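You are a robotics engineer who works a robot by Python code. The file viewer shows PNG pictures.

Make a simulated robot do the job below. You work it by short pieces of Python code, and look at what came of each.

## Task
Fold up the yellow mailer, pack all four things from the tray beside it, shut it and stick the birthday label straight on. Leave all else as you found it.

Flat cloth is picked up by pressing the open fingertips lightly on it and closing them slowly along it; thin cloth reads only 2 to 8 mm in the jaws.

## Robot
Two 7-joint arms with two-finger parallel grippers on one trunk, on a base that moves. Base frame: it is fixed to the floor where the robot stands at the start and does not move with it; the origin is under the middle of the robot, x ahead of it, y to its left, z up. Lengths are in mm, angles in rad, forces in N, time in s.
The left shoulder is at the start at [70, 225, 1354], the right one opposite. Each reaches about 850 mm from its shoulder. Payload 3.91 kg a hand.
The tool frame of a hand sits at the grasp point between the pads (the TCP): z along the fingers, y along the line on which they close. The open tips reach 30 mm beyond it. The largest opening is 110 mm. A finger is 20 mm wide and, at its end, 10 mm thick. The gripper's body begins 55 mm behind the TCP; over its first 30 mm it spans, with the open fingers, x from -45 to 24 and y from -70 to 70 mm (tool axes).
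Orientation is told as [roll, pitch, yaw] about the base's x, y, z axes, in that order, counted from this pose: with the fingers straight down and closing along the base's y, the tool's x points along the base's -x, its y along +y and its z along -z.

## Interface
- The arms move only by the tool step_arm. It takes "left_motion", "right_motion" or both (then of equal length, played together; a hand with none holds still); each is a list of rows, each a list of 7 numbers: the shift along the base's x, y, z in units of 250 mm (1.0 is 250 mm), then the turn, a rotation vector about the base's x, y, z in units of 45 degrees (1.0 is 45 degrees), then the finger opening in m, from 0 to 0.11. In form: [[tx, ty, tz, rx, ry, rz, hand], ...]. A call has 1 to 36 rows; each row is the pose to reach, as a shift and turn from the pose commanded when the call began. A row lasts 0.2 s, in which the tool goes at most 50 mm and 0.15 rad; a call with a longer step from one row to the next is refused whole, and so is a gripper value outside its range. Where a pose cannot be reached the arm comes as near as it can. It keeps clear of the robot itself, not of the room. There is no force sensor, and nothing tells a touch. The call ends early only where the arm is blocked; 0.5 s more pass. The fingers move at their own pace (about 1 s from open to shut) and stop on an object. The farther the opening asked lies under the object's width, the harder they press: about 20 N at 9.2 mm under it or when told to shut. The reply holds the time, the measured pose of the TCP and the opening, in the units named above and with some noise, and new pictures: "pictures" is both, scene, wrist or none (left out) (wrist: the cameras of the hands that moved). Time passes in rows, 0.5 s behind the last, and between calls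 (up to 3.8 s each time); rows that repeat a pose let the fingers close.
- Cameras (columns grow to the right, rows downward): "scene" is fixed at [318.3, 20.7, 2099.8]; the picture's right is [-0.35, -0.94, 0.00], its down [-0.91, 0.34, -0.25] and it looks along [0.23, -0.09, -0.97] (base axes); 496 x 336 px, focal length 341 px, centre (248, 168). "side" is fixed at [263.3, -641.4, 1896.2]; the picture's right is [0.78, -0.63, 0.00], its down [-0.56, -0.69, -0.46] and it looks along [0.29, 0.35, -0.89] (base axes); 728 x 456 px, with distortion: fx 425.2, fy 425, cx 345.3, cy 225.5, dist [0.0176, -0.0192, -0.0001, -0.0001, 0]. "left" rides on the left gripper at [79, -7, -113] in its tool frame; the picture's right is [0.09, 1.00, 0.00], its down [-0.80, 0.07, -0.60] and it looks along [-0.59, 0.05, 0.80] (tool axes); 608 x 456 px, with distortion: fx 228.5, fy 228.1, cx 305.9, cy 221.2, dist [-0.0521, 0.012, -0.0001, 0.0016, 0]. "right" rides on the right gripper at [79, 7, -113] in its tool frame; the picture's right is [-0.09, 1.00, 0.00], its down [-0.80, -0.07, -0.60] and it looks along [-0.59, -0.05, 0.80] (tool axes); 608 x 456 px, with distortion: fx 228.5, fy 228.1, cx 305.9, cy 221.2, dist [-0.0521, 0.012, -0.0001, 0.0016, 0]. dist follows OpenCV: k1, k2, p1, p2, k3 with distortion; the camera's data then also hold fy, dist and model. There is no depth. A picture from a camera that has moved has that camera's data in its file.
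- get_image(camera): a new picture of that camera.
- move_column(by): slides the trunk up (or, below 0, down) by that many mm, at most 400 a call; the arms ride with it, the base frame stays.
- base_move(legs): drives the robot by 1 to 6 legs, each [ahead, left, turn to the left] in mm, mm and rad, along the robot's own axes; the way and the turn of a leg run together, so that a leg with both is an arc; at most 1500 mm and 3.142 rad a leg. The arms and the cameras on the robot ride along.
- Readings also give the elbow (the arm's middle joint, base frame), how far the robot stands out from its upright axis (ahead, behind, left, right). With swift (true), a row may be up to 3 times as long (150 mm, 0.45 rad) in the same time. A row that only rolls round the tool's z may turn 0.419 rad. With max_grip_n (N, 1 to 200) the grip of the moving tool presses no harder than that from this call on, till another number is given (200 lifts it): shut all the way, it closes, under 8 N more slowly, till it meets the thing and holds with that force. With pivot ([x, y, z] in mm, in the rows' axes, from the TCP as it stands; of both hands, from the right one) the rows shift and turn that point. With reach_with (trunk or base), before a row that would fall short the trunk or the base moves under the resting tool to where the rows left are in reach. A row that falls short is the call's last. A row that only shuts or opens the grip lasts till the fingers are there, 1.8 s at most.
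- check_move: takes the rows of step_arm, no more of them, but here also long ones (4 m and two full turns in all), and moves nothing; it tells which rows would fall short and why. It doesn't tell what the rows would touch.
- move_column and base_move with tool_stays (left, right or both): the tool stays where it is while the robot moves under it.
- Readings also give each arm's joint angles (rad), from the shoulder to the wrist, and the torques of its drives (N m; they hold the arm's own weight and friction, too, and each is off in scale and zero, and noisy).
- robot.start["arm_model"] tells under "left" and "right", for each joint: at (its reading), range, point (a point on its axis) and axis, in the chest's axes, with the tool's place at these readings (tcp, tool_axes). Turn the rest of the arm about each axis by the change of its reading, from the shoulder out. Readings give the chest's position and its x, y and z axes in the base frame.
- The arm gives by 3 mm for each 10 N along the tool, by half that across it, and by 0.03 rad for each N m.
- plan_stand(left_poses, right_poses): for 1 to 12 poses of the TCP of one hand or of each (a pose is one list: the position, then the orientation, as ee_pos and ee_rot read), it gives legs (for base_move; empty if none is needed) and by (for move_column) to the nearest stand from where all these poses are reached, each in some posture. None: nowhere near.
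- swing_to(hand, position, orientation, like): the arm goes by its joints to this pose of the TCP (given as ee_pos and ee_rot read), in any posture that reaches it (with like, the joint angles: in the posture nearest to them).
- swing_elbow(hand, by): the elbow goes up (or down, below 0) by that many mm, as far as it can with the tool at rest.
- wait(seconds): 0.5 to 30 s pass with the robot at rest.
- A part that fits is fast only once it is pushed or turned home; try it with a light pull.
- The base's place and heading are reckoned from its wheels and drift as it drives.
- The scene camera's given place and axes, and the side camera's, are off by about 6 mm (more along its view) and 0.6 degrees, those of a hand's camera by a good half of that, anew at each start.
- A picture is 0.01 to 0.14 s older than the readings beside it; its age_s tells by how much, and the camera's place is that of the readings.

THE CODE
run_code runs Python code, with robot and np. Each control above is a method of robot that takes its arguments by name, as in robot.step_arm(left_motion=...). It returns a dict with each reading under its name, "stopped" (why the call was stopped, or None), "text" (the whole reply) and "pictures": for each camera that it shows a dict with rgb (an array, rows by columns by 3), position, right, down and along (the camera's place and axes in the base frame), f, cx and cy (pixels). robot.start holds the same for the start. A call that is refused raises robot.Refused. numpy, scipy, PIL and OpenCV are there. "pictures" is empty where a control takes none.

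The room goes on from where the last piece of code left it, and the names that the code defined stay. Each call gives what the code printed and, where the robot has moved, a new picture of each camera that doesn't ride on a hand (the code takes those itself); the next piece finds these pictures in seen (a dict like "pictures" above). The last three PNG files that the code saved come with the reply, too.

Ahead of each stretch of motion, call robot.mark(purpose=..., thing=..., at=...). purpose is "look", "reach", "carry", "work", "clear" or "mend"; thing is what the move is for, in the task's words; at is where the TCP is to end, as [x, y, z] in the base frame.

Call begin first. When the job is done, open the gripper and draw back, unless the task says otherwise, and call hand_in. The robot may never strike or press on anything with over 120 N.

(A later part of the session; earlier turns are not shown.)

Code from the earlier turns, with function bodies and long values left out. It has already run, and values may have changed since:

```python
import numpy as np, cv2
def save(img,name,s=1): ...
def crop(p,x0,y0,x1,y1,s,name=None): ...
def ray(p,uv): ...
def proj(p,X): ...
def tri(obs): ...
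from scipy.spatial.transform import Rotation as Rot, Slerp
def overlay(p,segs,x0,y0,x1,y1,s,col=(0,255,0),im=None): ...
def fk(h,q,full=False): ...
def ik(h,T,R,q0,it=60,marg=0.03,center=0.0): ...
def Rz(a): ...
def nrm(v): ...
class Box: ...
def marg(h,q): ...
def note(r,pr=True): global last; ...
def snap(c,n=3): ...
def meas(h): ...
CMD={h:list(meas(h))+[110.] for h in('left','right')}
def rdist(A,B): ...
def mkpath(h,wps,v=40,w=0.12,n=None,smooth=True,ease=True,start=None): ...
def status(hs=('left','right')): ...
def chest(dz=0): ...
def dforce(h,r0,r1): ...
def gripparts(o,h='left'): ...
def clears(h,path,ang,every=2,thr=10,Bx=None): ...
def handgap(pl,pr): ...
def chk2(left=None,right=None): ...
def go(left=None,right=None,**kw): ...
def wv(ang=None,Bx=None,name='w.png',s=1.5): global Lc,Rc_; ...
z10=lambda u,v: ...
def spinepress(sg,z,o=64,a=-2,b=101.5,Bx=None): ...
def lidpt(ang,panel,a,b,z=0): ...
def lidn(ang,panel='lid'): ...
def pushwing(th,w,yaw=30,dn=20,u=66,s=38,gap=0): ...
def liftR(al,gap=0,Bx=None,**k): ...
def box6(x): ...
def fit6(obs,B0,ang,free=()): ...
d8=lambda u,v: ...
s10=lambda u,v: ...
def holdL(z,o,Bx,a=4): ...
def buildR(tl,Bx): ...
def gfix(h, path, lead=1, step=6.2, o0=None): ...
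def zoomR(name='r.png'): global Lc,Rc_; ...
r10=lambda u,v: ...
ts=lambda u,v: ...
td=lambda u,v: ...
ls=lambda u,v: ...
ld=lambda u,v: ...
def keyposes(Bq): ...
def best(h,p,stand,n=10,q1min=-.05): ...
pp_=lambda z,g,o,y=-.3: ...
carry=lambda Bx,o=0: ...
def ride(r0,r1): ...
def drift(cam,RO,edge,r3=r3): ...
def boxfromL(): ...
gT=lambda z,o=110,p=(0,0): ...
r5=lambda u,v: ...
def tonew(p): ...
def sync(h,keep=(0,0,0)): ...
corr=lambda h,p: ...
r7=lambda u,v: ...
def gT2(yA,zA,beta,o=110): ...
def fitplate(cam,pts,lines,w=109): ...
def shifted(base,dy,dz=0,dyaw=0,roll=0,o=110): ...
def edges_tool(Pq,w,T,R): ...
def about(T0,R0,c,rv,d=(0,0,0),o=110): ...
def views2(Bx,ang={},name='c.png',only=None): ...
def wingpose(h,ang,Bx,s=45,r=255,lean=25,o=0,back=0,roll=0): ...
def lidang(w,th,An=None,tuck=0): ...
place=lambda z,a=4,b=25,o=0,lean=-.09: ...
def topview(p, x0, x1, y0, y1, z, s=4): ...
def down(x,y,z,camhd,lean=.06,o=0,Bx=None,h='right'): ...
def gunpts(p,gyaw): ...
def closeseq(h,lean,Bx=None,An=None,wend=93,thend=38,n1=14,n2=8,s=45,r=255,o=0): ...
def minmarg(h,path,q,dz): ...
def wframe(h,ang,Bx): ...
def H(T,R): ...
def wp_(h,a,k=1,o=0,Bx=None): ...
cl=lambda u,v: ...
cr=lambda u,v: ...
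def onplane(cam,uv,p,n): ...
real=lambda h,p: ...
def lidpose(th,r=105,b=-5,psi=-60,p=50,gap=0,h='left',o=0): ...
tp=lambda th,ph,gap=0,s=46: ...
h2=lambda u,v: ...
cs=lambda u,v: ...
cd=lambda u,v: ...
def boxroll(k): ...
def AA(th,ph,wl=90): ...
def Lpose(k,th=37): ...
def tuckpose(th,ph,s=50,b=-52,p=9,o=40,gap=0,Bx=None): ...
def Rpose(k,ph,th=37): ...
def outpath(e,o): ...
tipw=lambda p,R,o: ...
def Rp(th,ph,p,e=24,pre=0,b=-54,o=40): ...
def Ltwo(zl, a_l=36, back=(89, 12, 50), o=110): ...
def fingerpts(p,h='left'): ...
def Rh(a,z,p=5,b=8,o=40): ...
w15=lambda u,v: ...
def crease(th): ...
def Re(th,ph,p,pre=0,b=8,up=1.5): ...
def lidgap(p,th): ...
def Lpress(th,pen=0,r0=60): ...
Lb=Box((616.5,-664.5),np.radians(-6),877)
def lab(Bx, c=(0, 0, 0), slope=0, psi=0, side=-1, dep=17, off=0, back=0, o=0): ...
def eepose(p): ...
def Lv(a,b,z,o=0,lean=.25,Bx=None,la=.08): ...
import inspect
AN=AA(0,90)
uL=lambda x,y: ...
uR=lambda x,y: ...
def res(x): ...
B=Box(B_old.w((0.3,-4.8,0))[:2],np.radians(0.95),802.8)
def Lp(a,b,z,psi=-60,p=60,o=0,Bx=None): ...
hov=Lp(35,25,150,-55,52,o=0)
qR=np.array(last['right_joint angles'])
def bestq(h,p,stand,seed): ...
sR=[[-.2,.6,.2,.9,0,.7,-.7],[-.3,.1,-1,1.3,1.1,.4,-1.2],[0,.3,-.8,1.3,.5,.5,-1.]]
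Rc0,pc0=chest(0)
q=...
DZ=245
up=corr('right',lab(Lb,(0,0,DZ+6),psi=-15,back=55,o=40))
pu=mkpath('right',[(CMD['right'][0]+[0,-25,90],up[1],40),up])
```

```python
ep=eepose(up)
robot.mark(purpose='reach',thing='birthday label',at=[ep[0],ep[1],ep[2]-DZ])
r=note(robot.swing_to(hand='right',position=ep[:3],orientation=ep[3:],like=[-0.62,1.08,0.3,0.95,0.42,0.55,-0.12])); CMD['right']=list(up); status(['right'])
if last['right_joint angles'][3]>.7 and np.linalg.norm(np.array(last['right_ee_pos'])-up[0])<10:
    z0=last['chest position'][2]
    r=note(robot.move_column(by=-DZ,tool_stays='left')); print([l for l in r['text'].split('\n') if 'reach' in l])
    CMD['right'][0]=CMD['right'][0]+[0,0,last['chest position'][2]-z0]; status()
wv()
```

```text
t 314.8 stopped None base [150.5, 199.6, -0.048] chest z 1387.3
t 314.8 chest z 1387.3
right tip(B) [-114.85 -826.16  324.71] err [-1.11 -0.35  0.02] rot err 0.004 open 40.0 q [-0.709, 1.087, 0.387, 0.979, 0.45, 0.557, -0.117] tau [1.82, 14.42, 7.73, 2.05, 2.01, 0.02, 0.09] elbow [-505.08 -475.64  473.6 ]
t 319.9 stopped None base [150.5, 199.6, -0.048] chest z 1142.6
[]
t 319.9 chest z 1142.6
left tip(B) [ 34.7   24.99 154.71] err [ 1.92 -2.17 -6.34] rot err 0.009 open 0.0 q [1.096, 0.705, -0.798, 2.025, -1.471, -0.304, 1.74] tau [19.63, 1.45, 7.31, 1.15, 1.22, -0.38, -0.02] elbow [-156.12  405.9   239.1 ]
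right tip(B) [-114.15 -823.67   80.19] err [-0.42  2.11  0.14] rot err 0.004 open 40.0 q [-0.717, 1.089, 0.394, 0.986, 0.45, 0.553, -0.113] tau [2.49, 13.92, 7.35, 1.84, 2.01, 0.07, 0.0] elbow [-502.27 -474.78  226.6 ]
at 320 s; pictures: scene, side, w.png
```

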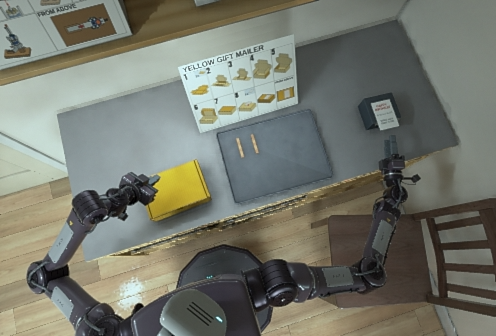

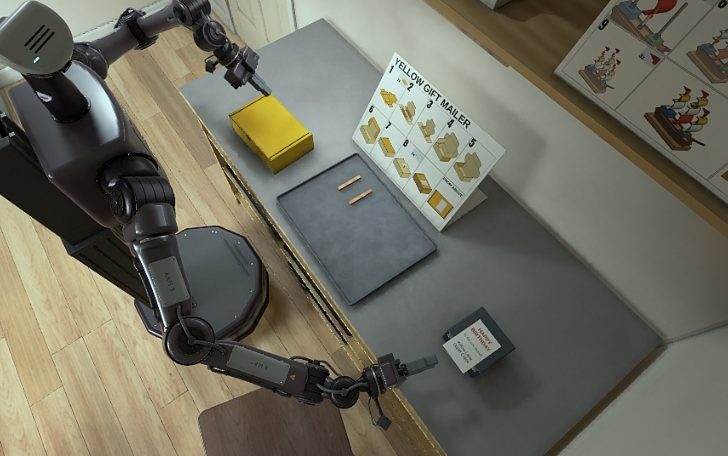

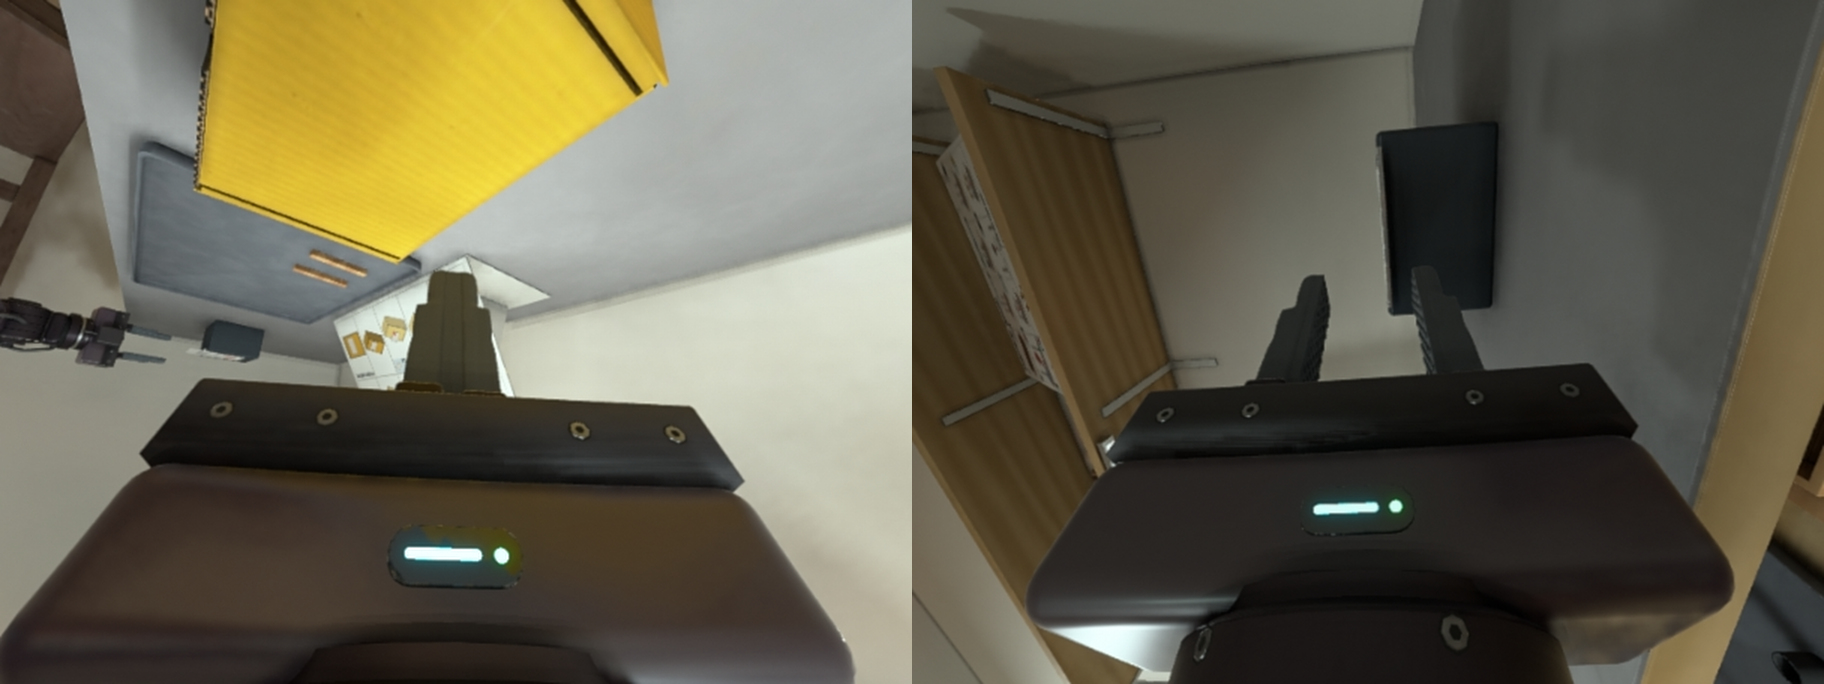

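```python
Rc_=snap('right',8); S=snap('scene',8); D=snap('side',8)
def lrect(Bx,z=0,w=38,l=57): return [[Bx.w((a,b,z)) for a,b in((-l,-w),(l,-w),(l,w),(-l,w),(-l,-w))]]
g=dict(Rc_); g['rgb']=np.clip((Rc_['rgb']/255.)**.6*255,0,255).astype(np.uint8)
save(np.hstack([crop(g,280,70,360,225,6),overlay(g,lrect(Lb),280,70,360,225,6)]),'a.png')
T,R=meas('right'); tp=[[T+R@[x,y,30] for x,y in((-10,-20),(10,-20),(10,-30),(-10,-30),(-10,-20))]]
save(np.hstack([overlay(S,lrect(Lb)+tp,345,85,415,165,10),overlay(D,lrect(Lb)+tp,400,295,525,395,8)]),'b.png')
print(Lb.l(Rc_['position']),Lb.l(T+30*R[:,2]),Lb.R.T@R)
```

```text
[-256.1   -21.79   -1.1 ] [-95.52  19.62   5.99] [[-0.26 -0.    0.97]
 [-0.97  0.   -0.26]
 [-0.   -1.   -0.  ]]
at 320 s; pictures: a.png, b.png
```

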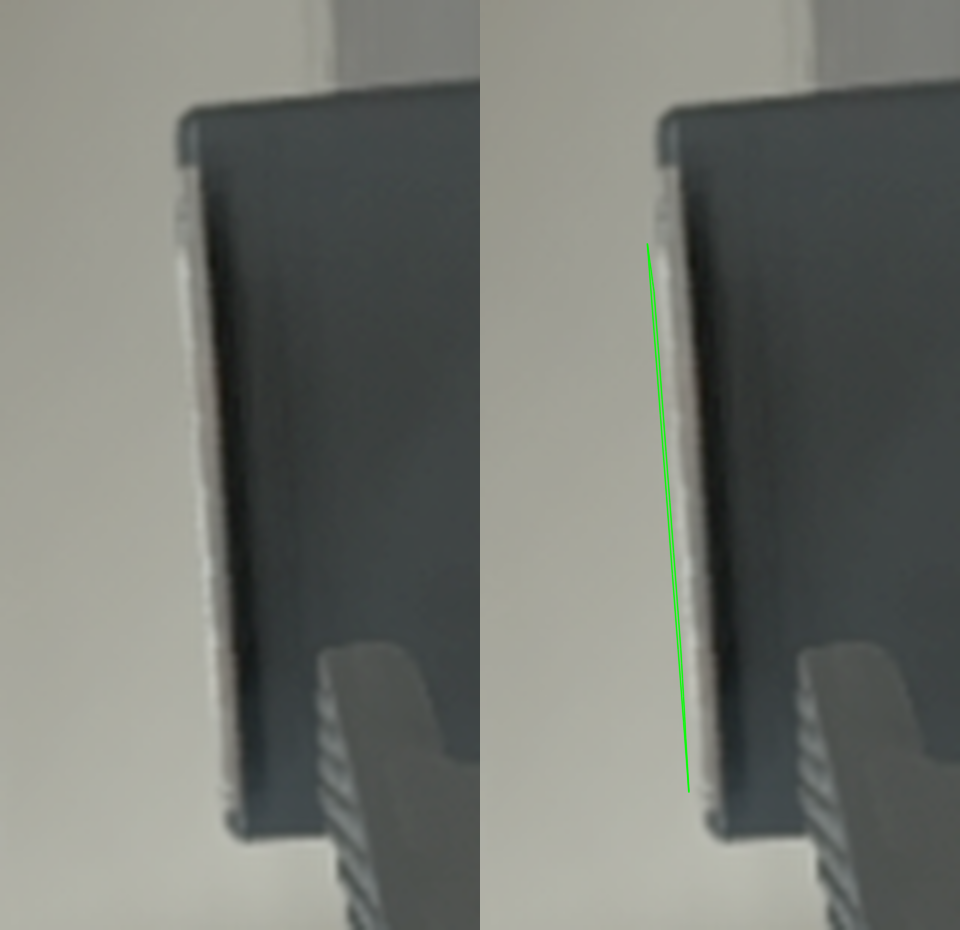

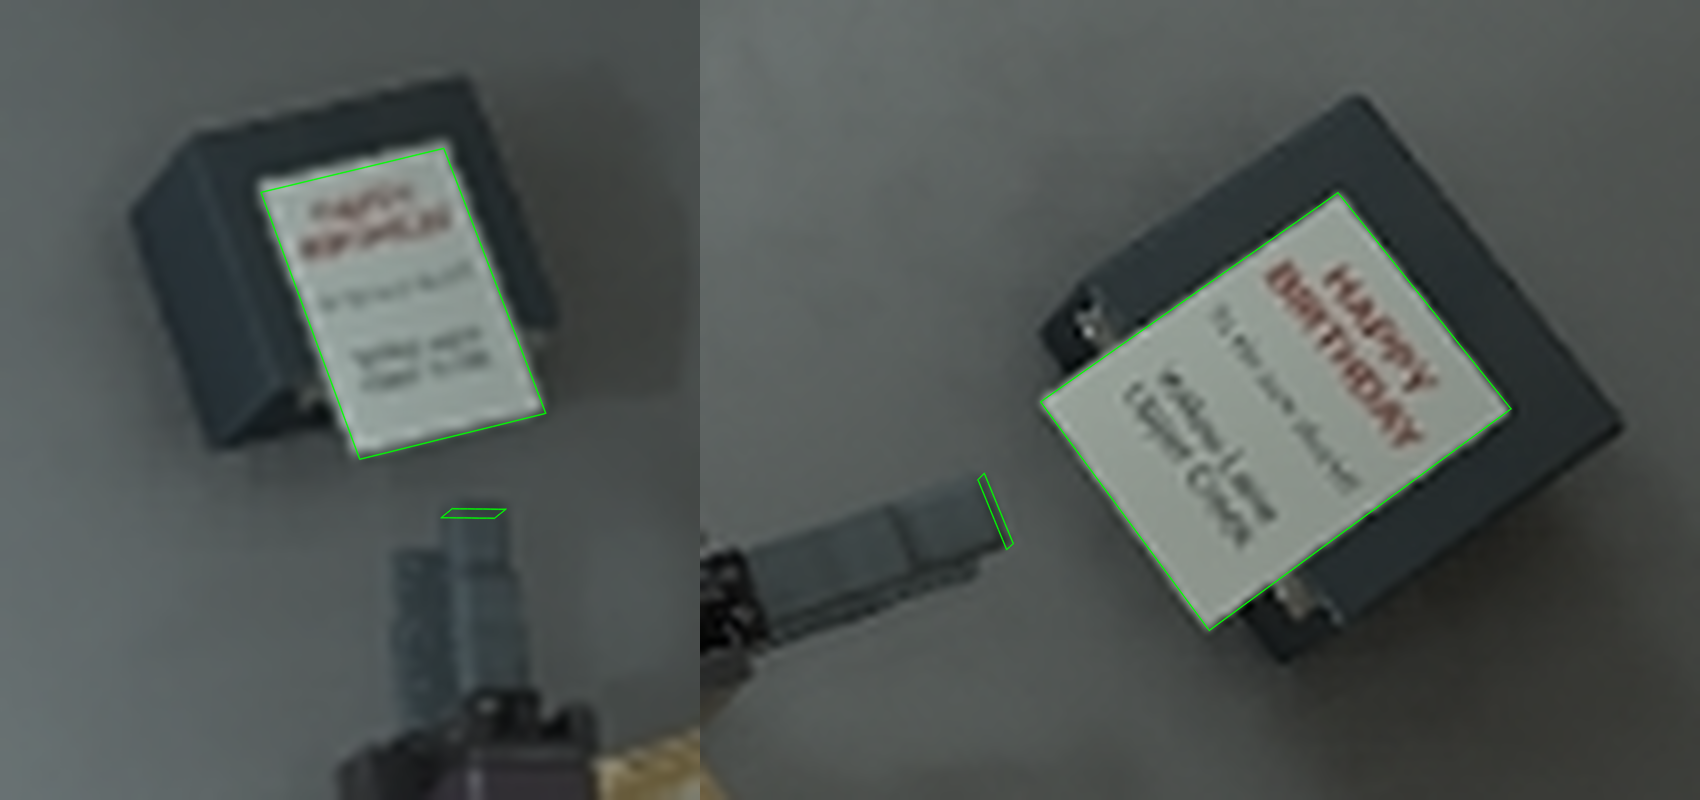

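```python
uz=lambda x,y:np.array([(x+.5)/6-.5+280,(y+.5)/6-.5+70])
for a,b in((-57,-38),(-57,38),(57,38),(57,-38)): print((proj(Rc_,Lb.w((a,b,0)))-[280,70]+.5)*6-.5)
for x,y in((182,250),(195,430),(212,640),(205,170),(240,810)):
    p=onplane(Rc_,uz(x,y),Lb.w((-57,0,0)),Lb.R[:,0]); print(Lb.l(p))
tp=[[T+R@[x,y*s,30] for x,y in((-10,20),(10,20),(10,30),(-10,30),(-10,20))] for s in(1,-1)]
save(overlay(g,tp,240,160,380,240,8),'a.png')
```

```text
[166.87 243.25]
[208.35 791.65]
[200.29 648.39]
[173.47 290.71]
[-57.   -37.    -1.93]
[-57.   -14.06  -1.92]
[-57.    15.15  -2.18]
[-57.   -46.34  -5.66]
[-57.    41.28  -4.57]
at 320 s; pictures: a.png
```

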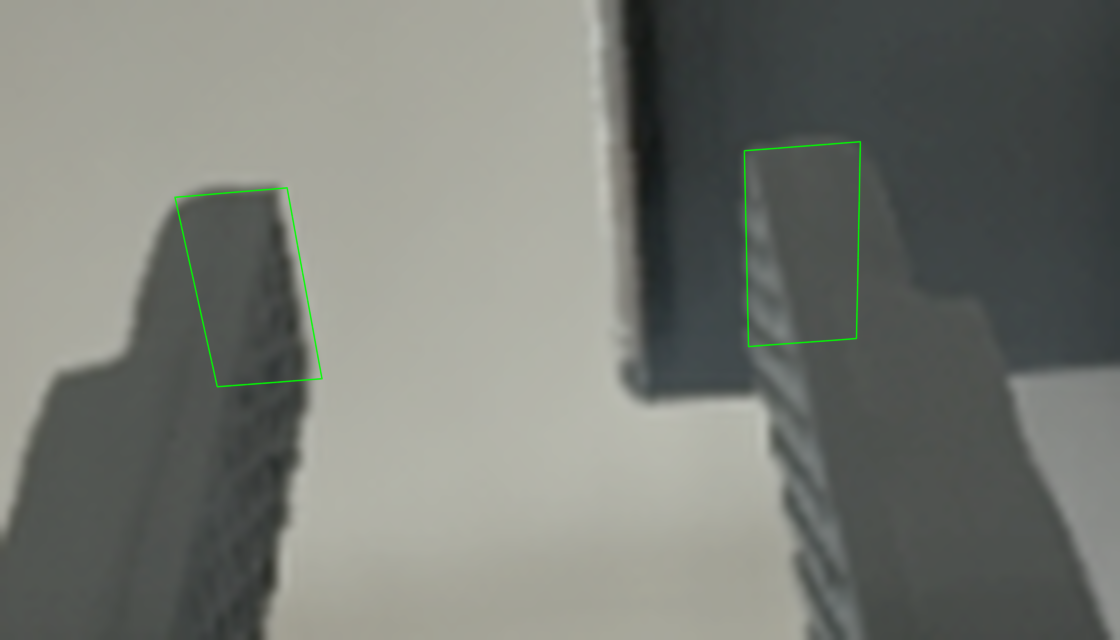

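```python
Lb=Box(Lb.c[:2]+[.4,-.7],Lb.yaw,875.3)
print(sync('right'))
p1=corr('right',lab(Lb,psi=-15,dep=16,back=22,o=26)); p2=corr('right',lab(Lb,psi=-15,dep=16,o=18))
pR=gfix('right',mkpath('right',[p1,p2],v=14),lead=0); print(len(pR),[round(p[2]) for p in pR],chk2(right=pR))
robot.mark(purpose='reach',thing='birthday label',at=[float(v) for v in p2[0]])
go(right=pR)
Rc_=snap('right',6); D=snap('side',6); T,R=meas('right'); print(Lb.l(T+30*R[:,2]),Lb.R.T@R)
g=dict(Rc_); g['rgb']=np.clip((Rc_['rgb']/255.)**.6*255,0,255).astype(np.uint8)
save(np.hstack([crop(g,260,70,360,260,5),overlay(g,lrect(Lb),260,70,360,260,5)]),'a.png'); save(overlay(D,lrect(Lb),400,295,525,395,8),'b.png')
```

```text
[-0.46  2.1   0.14]
5 [40, 32, 26, 26, 18] every row is in reach
t 321.4 chest z 1142.7
right tip(B) [ -60.45 -852.44   74.04] err [ 1.09 -0.01  1.74] rot err 0.005 open 18.0 q [-0.173, 1.11, 0.084, 0.681, 0.264, 0.663, -0.253] tau [4.65, 19.49, 6.18, 3.18, 1.96, 0.09, 0.11] elbow [-435.65 -480.29  205.8 ]
[-39.21  -1.79   1.54] [[-0.25 -0.    0.97]
 [-0.97  0.   -0.25]
 [-0.   -1.   -0.  ]]
at 321 s; pictures: scene, side, a.png, b.png
```

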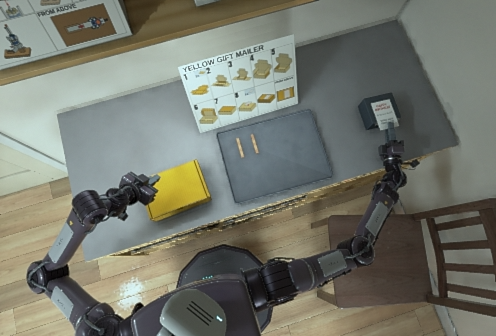

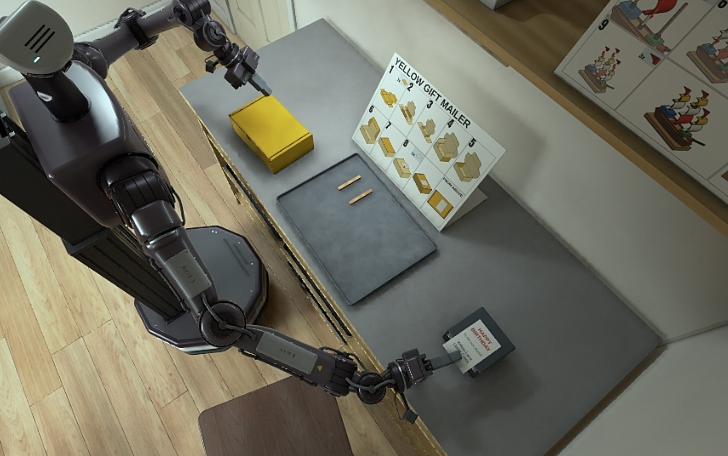

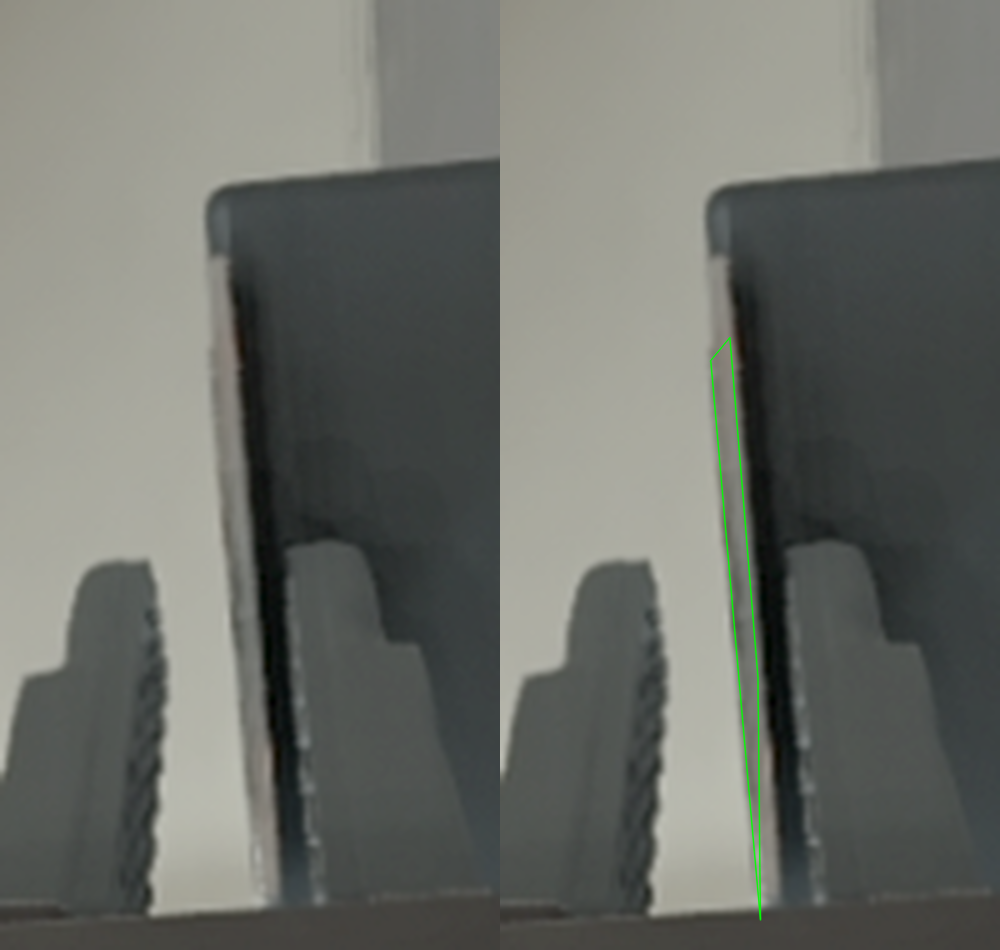

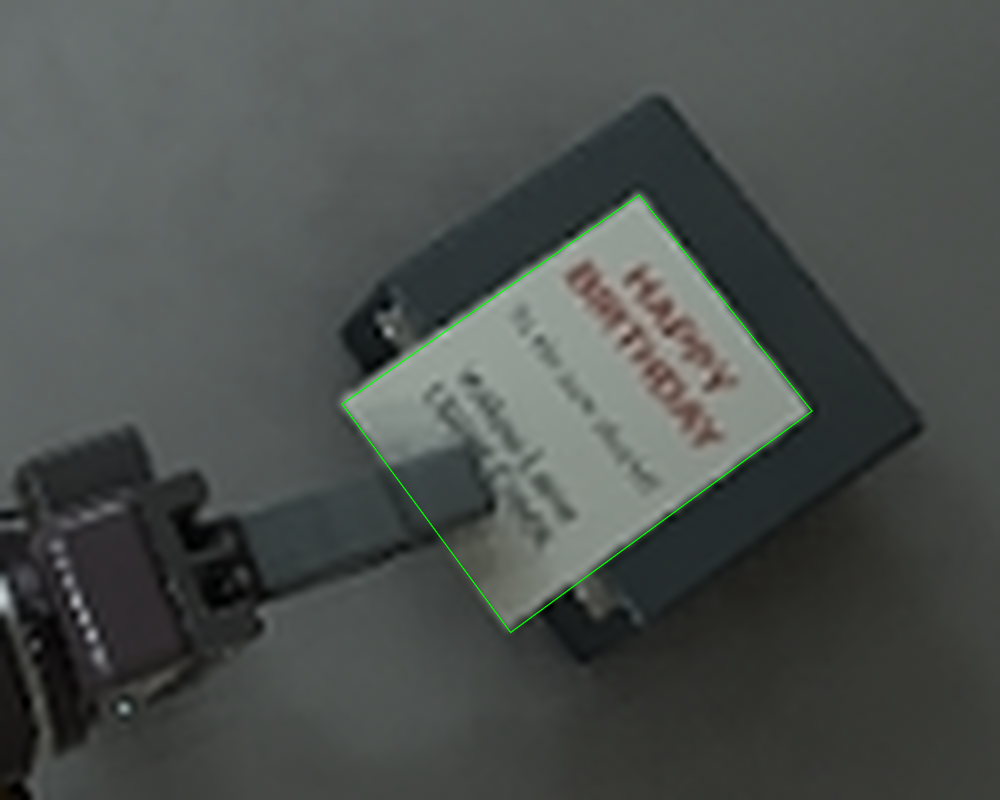

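```python
T,R,o=CMD['right']
robot.mark(purpose='work',thing='birthday label',at=[float(v) for v in T+Lb.R@[-30,0,18]])
go(right=[(T+[0,0,-.7],R,0)]*4); r0=dict(last)
Tg,Rg=meas('right'); GL=(Rg.T@(Lb.c-Tg),Rg.T@Lb.R)
print('opening',last['right_opening'])
pR=mkpath('right',[(T+Lb.R@[-10,0,5],R,0),(T+Lb.R@[-30,0,18],R,0)],v=8); go(right=pR)
print(dforce('right',r0,last))
def Lnow():
    T,R=meas('right'); return T+R@GL[0],R@GL[1]
def lrect2(c,Q,w=38,l=57): return [[c+Q@(a,b,0) for a,b in((-l,-w),(l,-w),(l,w),(-l,w),(-l,-w))]]
Rc_=snap('right',6); D=snap('side',6); sg=lrect2(*Lnow())
g=dict(Rc_); g['rgb']=np.clip((Rc_['rgb']/255.)**.6*255,0,255).astype(np.uint8)
save(np.hstack([crop(g,260,70,380,260,5),overlay(g,sg,260,70,380,260,5)]),'a.png'); save(overlay(D,sg,400,295,525,395,8),'b.png')
```

```text
t 322.7 chest z 1142.7
right tip(B) [ -61.33 -852.37   72.33] err [0.22 0.08 0.75] rot err 0.006 open 0.0 q [-0.169, 1.11, 0.082, 0.677, 0.264, 0.665, -0.253] tau [4.96, 18.62, 5.72, 2.67, 1.75, 0.16, 0.05] elbow [-435.65 -480.29  205.8 ]
opening 0.0
t 324.3 chest z 1142.7
right tip(B) [ -91.43 -849.63   90.29] err [-0.13 -0.87  0.01] rot err 0.007 open 0.0 q [-0.487, 1.136, 0.269, 0.827, 0.363, 0.614, -0.136] tau [3.55, 17.82, 6.73, 2.21, 1.95, 0.1, 0.09] elbow [-474.31 -483.25  224.4 ]
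[-3.58  1.07  1.07]
at 324 s; pictures: scene, side, a.png, b.png
```

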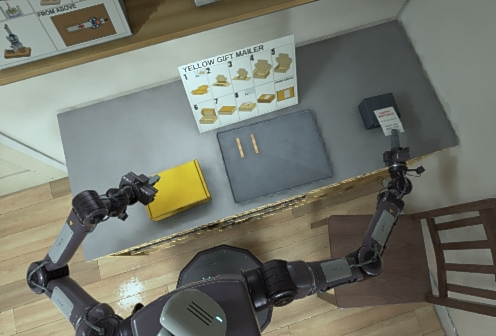

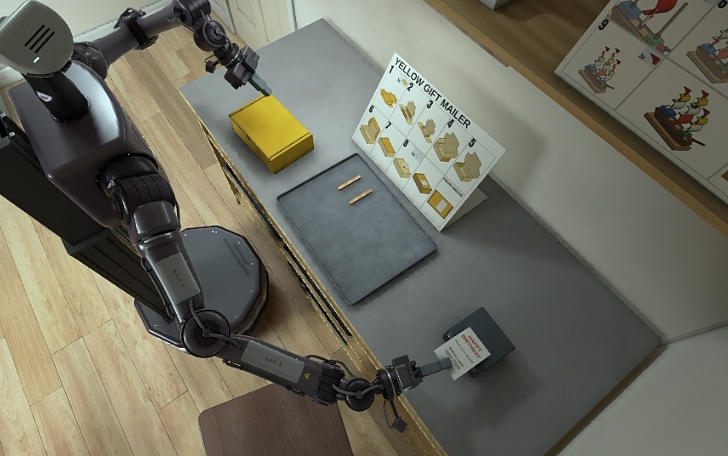

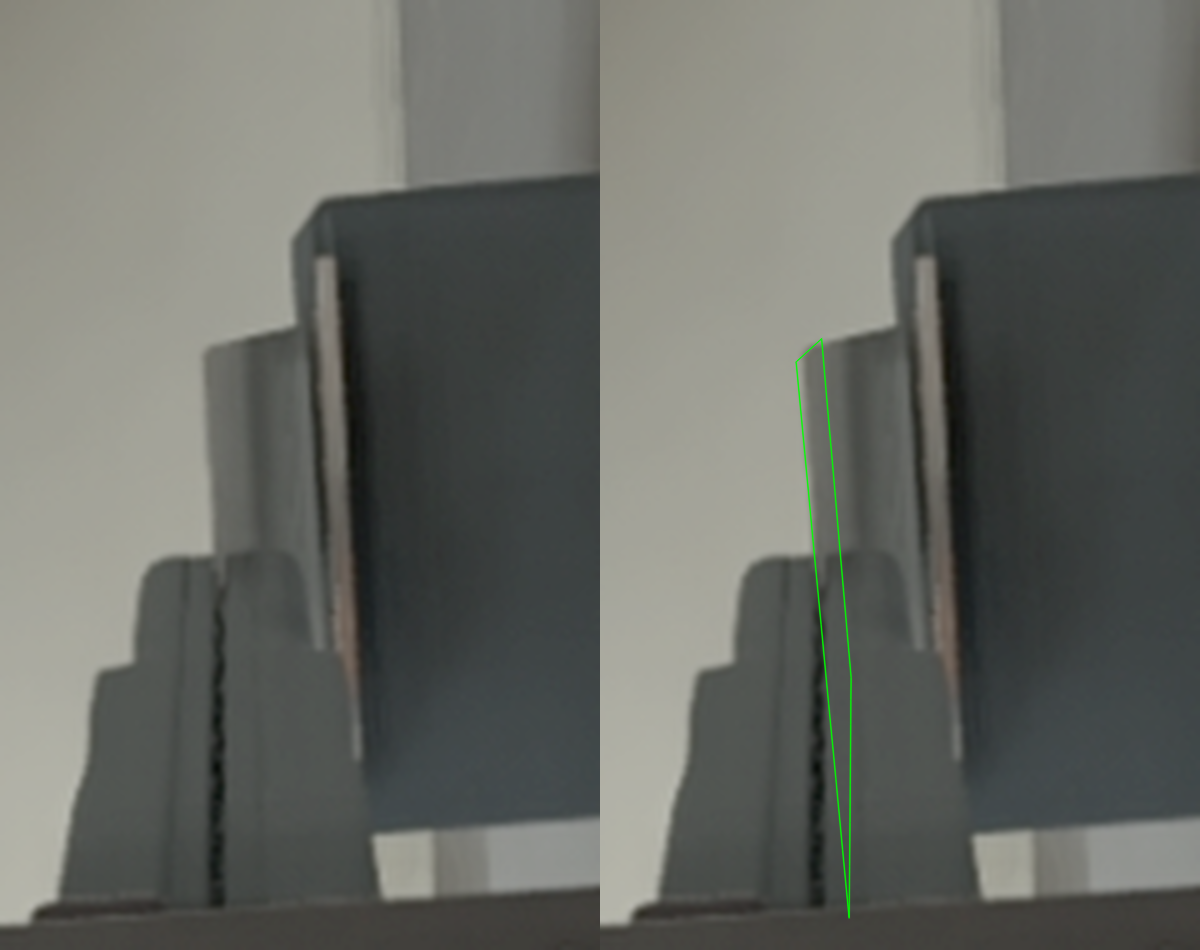

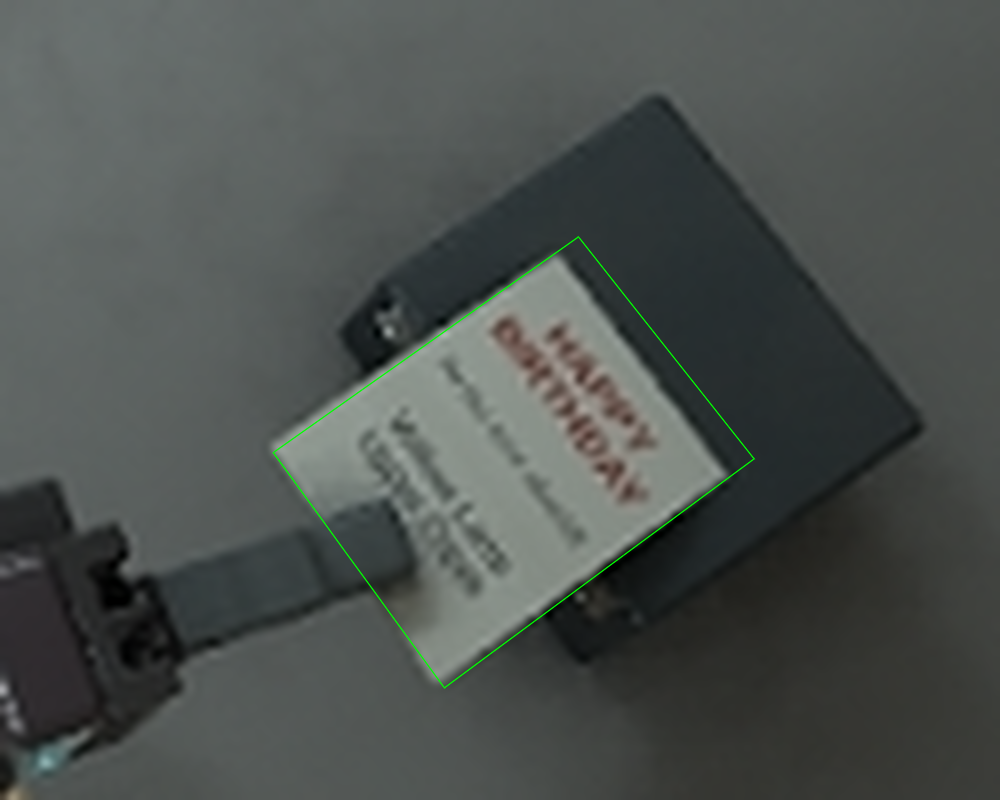

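```python
z0=last['chest position'][2]; DZ=1290-z0
robot.mark(purpose='carry',thing='birthday label',at=[float(v) for v in CMD['right'][0]+[0,0,DZ]])
r=note(robot.move_column(by=DZ,tool_stays='left')); print([l for l in r['text'].split('\n') if 'reach' in l])
CMD['right'][0]=CMD['right'][0]+[0,0,last['chest position'][2]-z0]; status()
Rc_=snap('right',8); D=snap('side',6); S=snap('scene',6); Lc=snap('left',6); sg=lrect2(*Lnow())
g=dict(Rc_); g['rgb']=np.clip((Rc_['rgb']/255.)**.6*255,0,255).astype(np.uint8)
save(np.hstack([crop(g,270,110,410,260,5),overlay(g,sg,270,110,410,260,5)]),'a.png'); save(np.hstack([overlay(D,sg,410,310,535,410,8),overlay(S,sg,365,80,445,160,10)]),'b.png')
u=proj(Lc,Lnow()[0]).astype(int); print(u); save(overlay(Lc,sg,u[0]-60,u[1]-35,u[0]+40,u[1]+35,10),'c.png')
```

```text
t 327.2 stopped None base [150.5, 199.6, -0.048] chest z 1289.9
[]
t 327.2 chest z 1289.9
left tip(B) [ 34.32  25.02 154.67] err [ 1.56 -2.12 -6.38] rot err 0.009 open 0.0 q [0.768, 0.78, -0.941, 1.95, -1.038, -0.476, 1.353] tau [19.22, 3.42, 6.94, 3.67, 1.02, -0.06, 0.09] elbow [-208.02  424.16  332.6 ]
right tip(B) [ -91.48 -848.9   236.54] err [-0.15 -0.09 -0.9 ] rot err 0.006 open 0.0 q [-0.48, 1.138, 0.255, 0.82, 0.372, 0.614, -0.127] tau [2.99, 18.14, 7.03, 2.4, 1.98, 0.02, 0.12] elbow [-472.07 -480.89  371.4 ]
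[121 282]
at 327 s; pictures: scene, side, a.png, b.png, c.png
```

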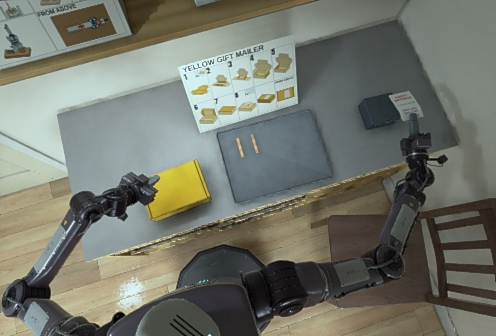

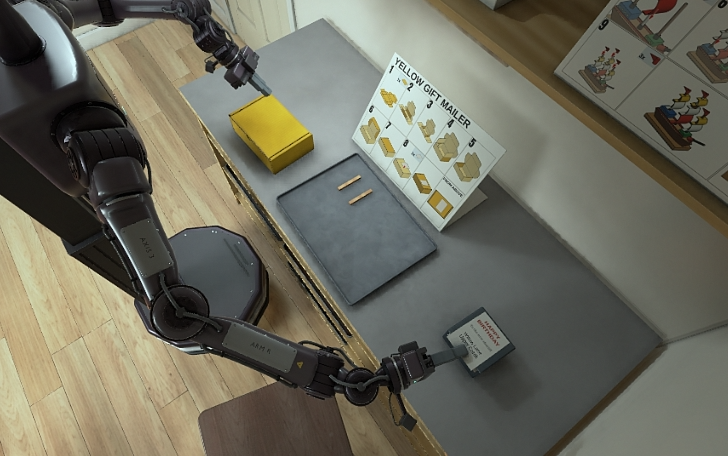

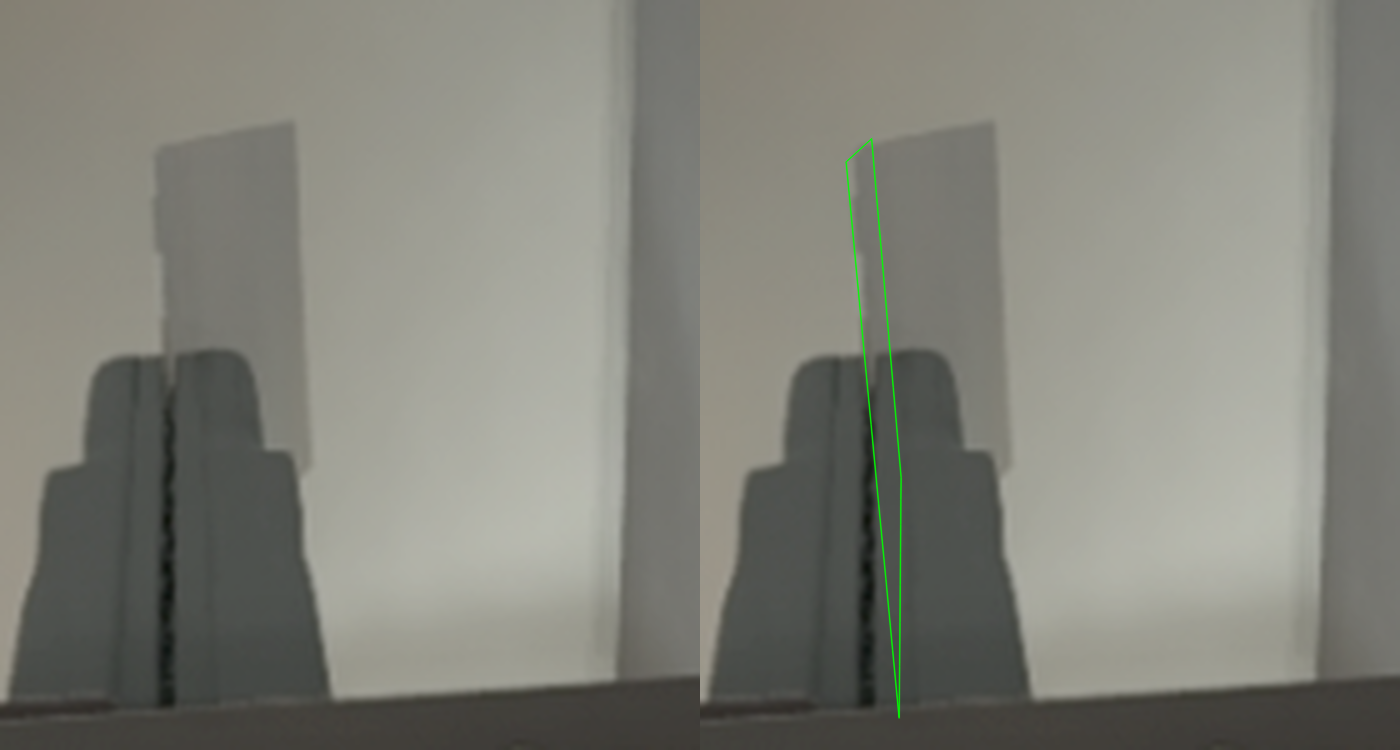

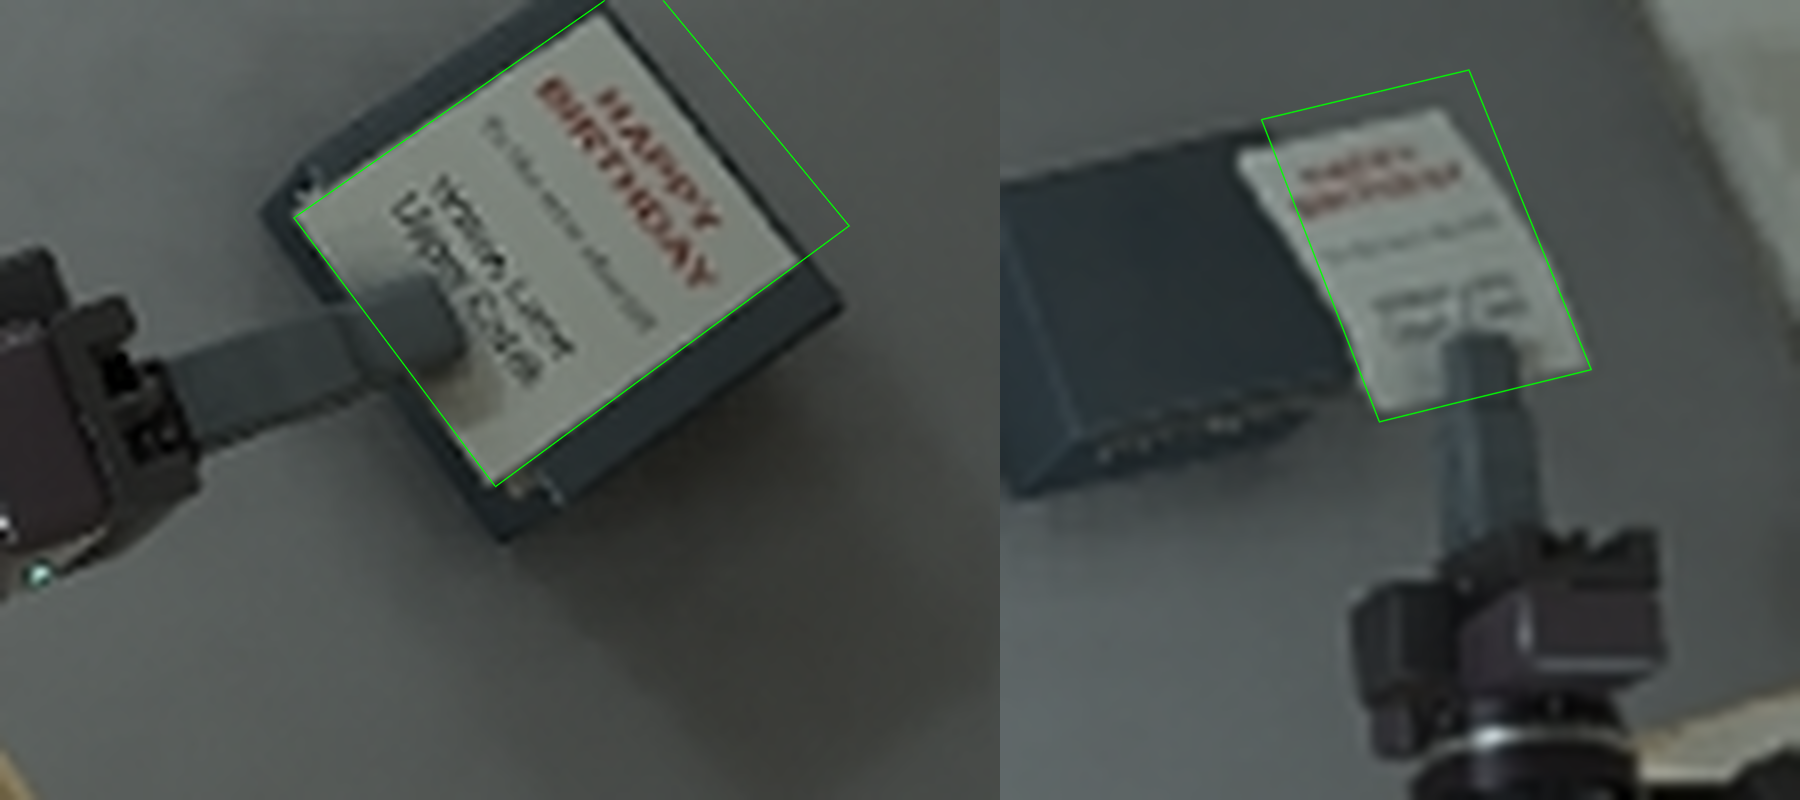

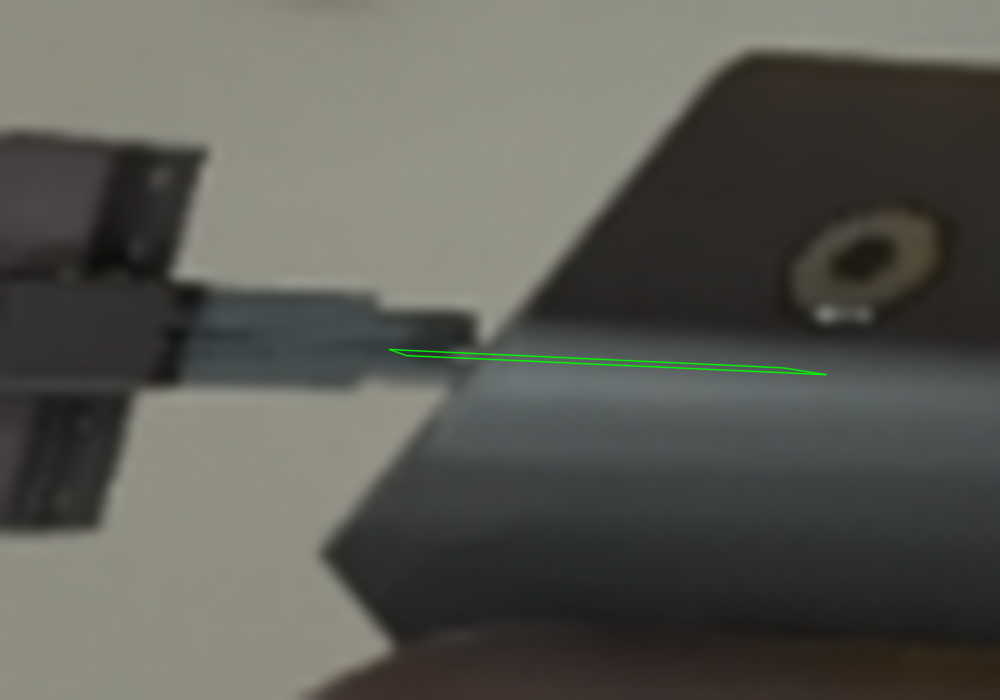

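```python
c,Q=Lnow()
uR5=lambda x,y:np.array([(x+.5)/5-.5+270,(y+.5)/5-.5+110]); uD=lambda x,y:np.array([(x+.5)/8-.5+410,(y+.5)/8-.5+310]); uS=lambda x,y:np.array([(x-1000+.5)/10-.5+365,(y+.5)/10-.5+80])
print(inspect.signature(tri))
def tri3(obs):
    A=np.zeros((3,3)); b=np.zeros(3)
    for p,uv,w in obs:
        d=nrm(ray(p,uv)); M=(np.eye(3)-np.outer(d,d))*w; A+=M; b+=M@p['position']
    return np.linalg.solve(A,b)
for nm,ob in(('farR',[(Rc_,uR5(295,121),4),(D,uD(803,262),1),(S,uS(1442,107),.5)]),('farL',[(Rc_,uR5(312,467),4),(D,uD(598,12),1),(S,uS(1236,153),.5)])):
    print(nm,Q.T@(tri3(ob)-c))
T,R=meas('right'); tipL=Q.T@(T+30*R[:,2]-c); print('tip in label',tipL)
def Rl(a,z,slope=0,b=-20,yaw=0,o=0):
    Qq=B.R@Rz(np.radians(yaw))@Rot.from_rotvec([0,np.radians(slope),0]).as_matrix(); R=Qq@GL[1].T
    tip=B.w((a,b+tipL[1]+np.radians(yaw)*tipL[0],z)); return corr('right',(tip-30*R[:,2],R,float(o)))
sync('right')
hv=Rl(-34.5,121); T0,R0,_=CMD['right']; sl=Slerp([0,1],Rot.from_matrix([R0,hv[1]]))
pR=mkpath('right',[(np.array([520,-380,1015.]),sl(.35).as_matrix(),0),(np.array([545,-60,965.]),sl(.8).as_matrix(),0),(hv[0]+[0,-45,12],hv[1],0),hv],v=42)
print(len(pR),chk2(right=pR)); qR=np.array(last['right_joint angles']); print(minmarg('right',pR,qR,0))
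clears('right',[real('right',p) for p in pR],AN,every=1,thr=20); print(min(handgap(real('left',CMD['left']),p) for p in pR[-6:]))
```

```text
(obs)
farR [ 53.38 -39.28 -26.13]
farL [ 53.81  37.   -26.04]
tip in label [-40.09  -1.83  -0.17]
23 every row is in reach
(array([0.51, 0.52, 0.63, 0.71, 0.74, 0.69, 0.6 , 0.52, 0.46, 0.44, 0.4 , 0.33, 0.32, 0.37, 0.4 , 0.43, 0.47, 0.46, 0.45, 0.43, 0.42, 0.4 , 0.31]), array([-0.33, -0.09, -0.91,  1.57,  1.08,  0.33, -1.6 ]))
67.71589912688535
at 327 s; pictures: scene, side
```

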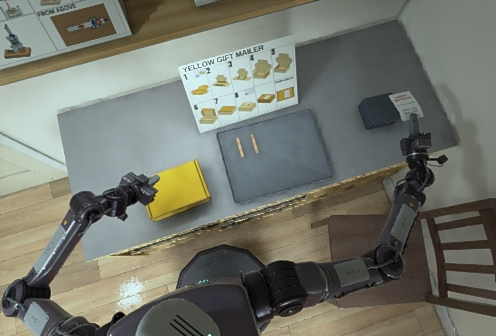

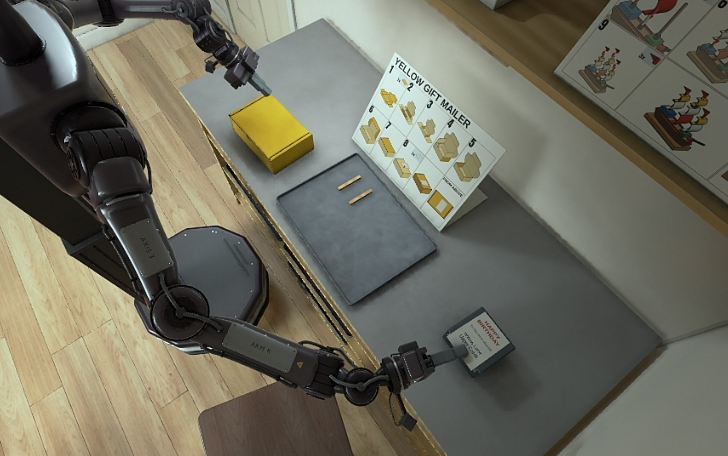

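```python
ext=mkpath('right',[Rl(-38,91,11),Rl(-70,101,11),Rl(-110,125,11,b=-60)],start=hv)
print(chk2(right=pR+ext))
robot.mark(purpose='carry',thing='birthday label',at=[float(v) for v in hv[0]])
go(right=pR)
Rc_=snap('right',8); D=snap('side',8); S=snap('scene',8); Lc=snap('left',8)
def lsegs():
    c,Q=Lnow(); pr=[(-57,0),(-40,0),(-10,-3.5),(22,-13),(53.6,-26)]
    return [[c+Q@(a,b,z) for a,z in pr] for b in(-38,38)]+[[c+Q@(a,b,z) for b in(-38,38)] for a,z in(pr[0],pr[-1])]
top=[[B.w((a,b,75)) for a,b in((-77,-113.5),(77,-113.5),(77,113.5),(-77,113.5),(-77,-113.5))]]
save(overlay(Lc,lsegs()+top,40,0,480,280,3.2),'a.png'); save(overlay(Rc_,lsegs()+top,250,0,560,300,3.2),'b.png')
save(np.hstack([overlay(S,lsegs()+top,125,145,225,230,8),overlay(D,lsegs()+top,220,90,320,175,8)]),'c.png')
```

```text
every row is in reach
t 333.4 chest z 1290.7
right tip(B) [-31.97 -22.21 120.95] err [ 2.35 -0.57 -0.94] rot err 0.005 open 0.3 q [-0.351, -0.106, -0.881, 1.581, 1.044, 0.356, -1.62] tau [2.27, -7.45, -2.67, 8.83, -0.1, 0.84, 0.11] elbow [-500.53 -158.87  205.2 ]
at 333 s; pictures: scene, side, a.png, b.png, c.png
```

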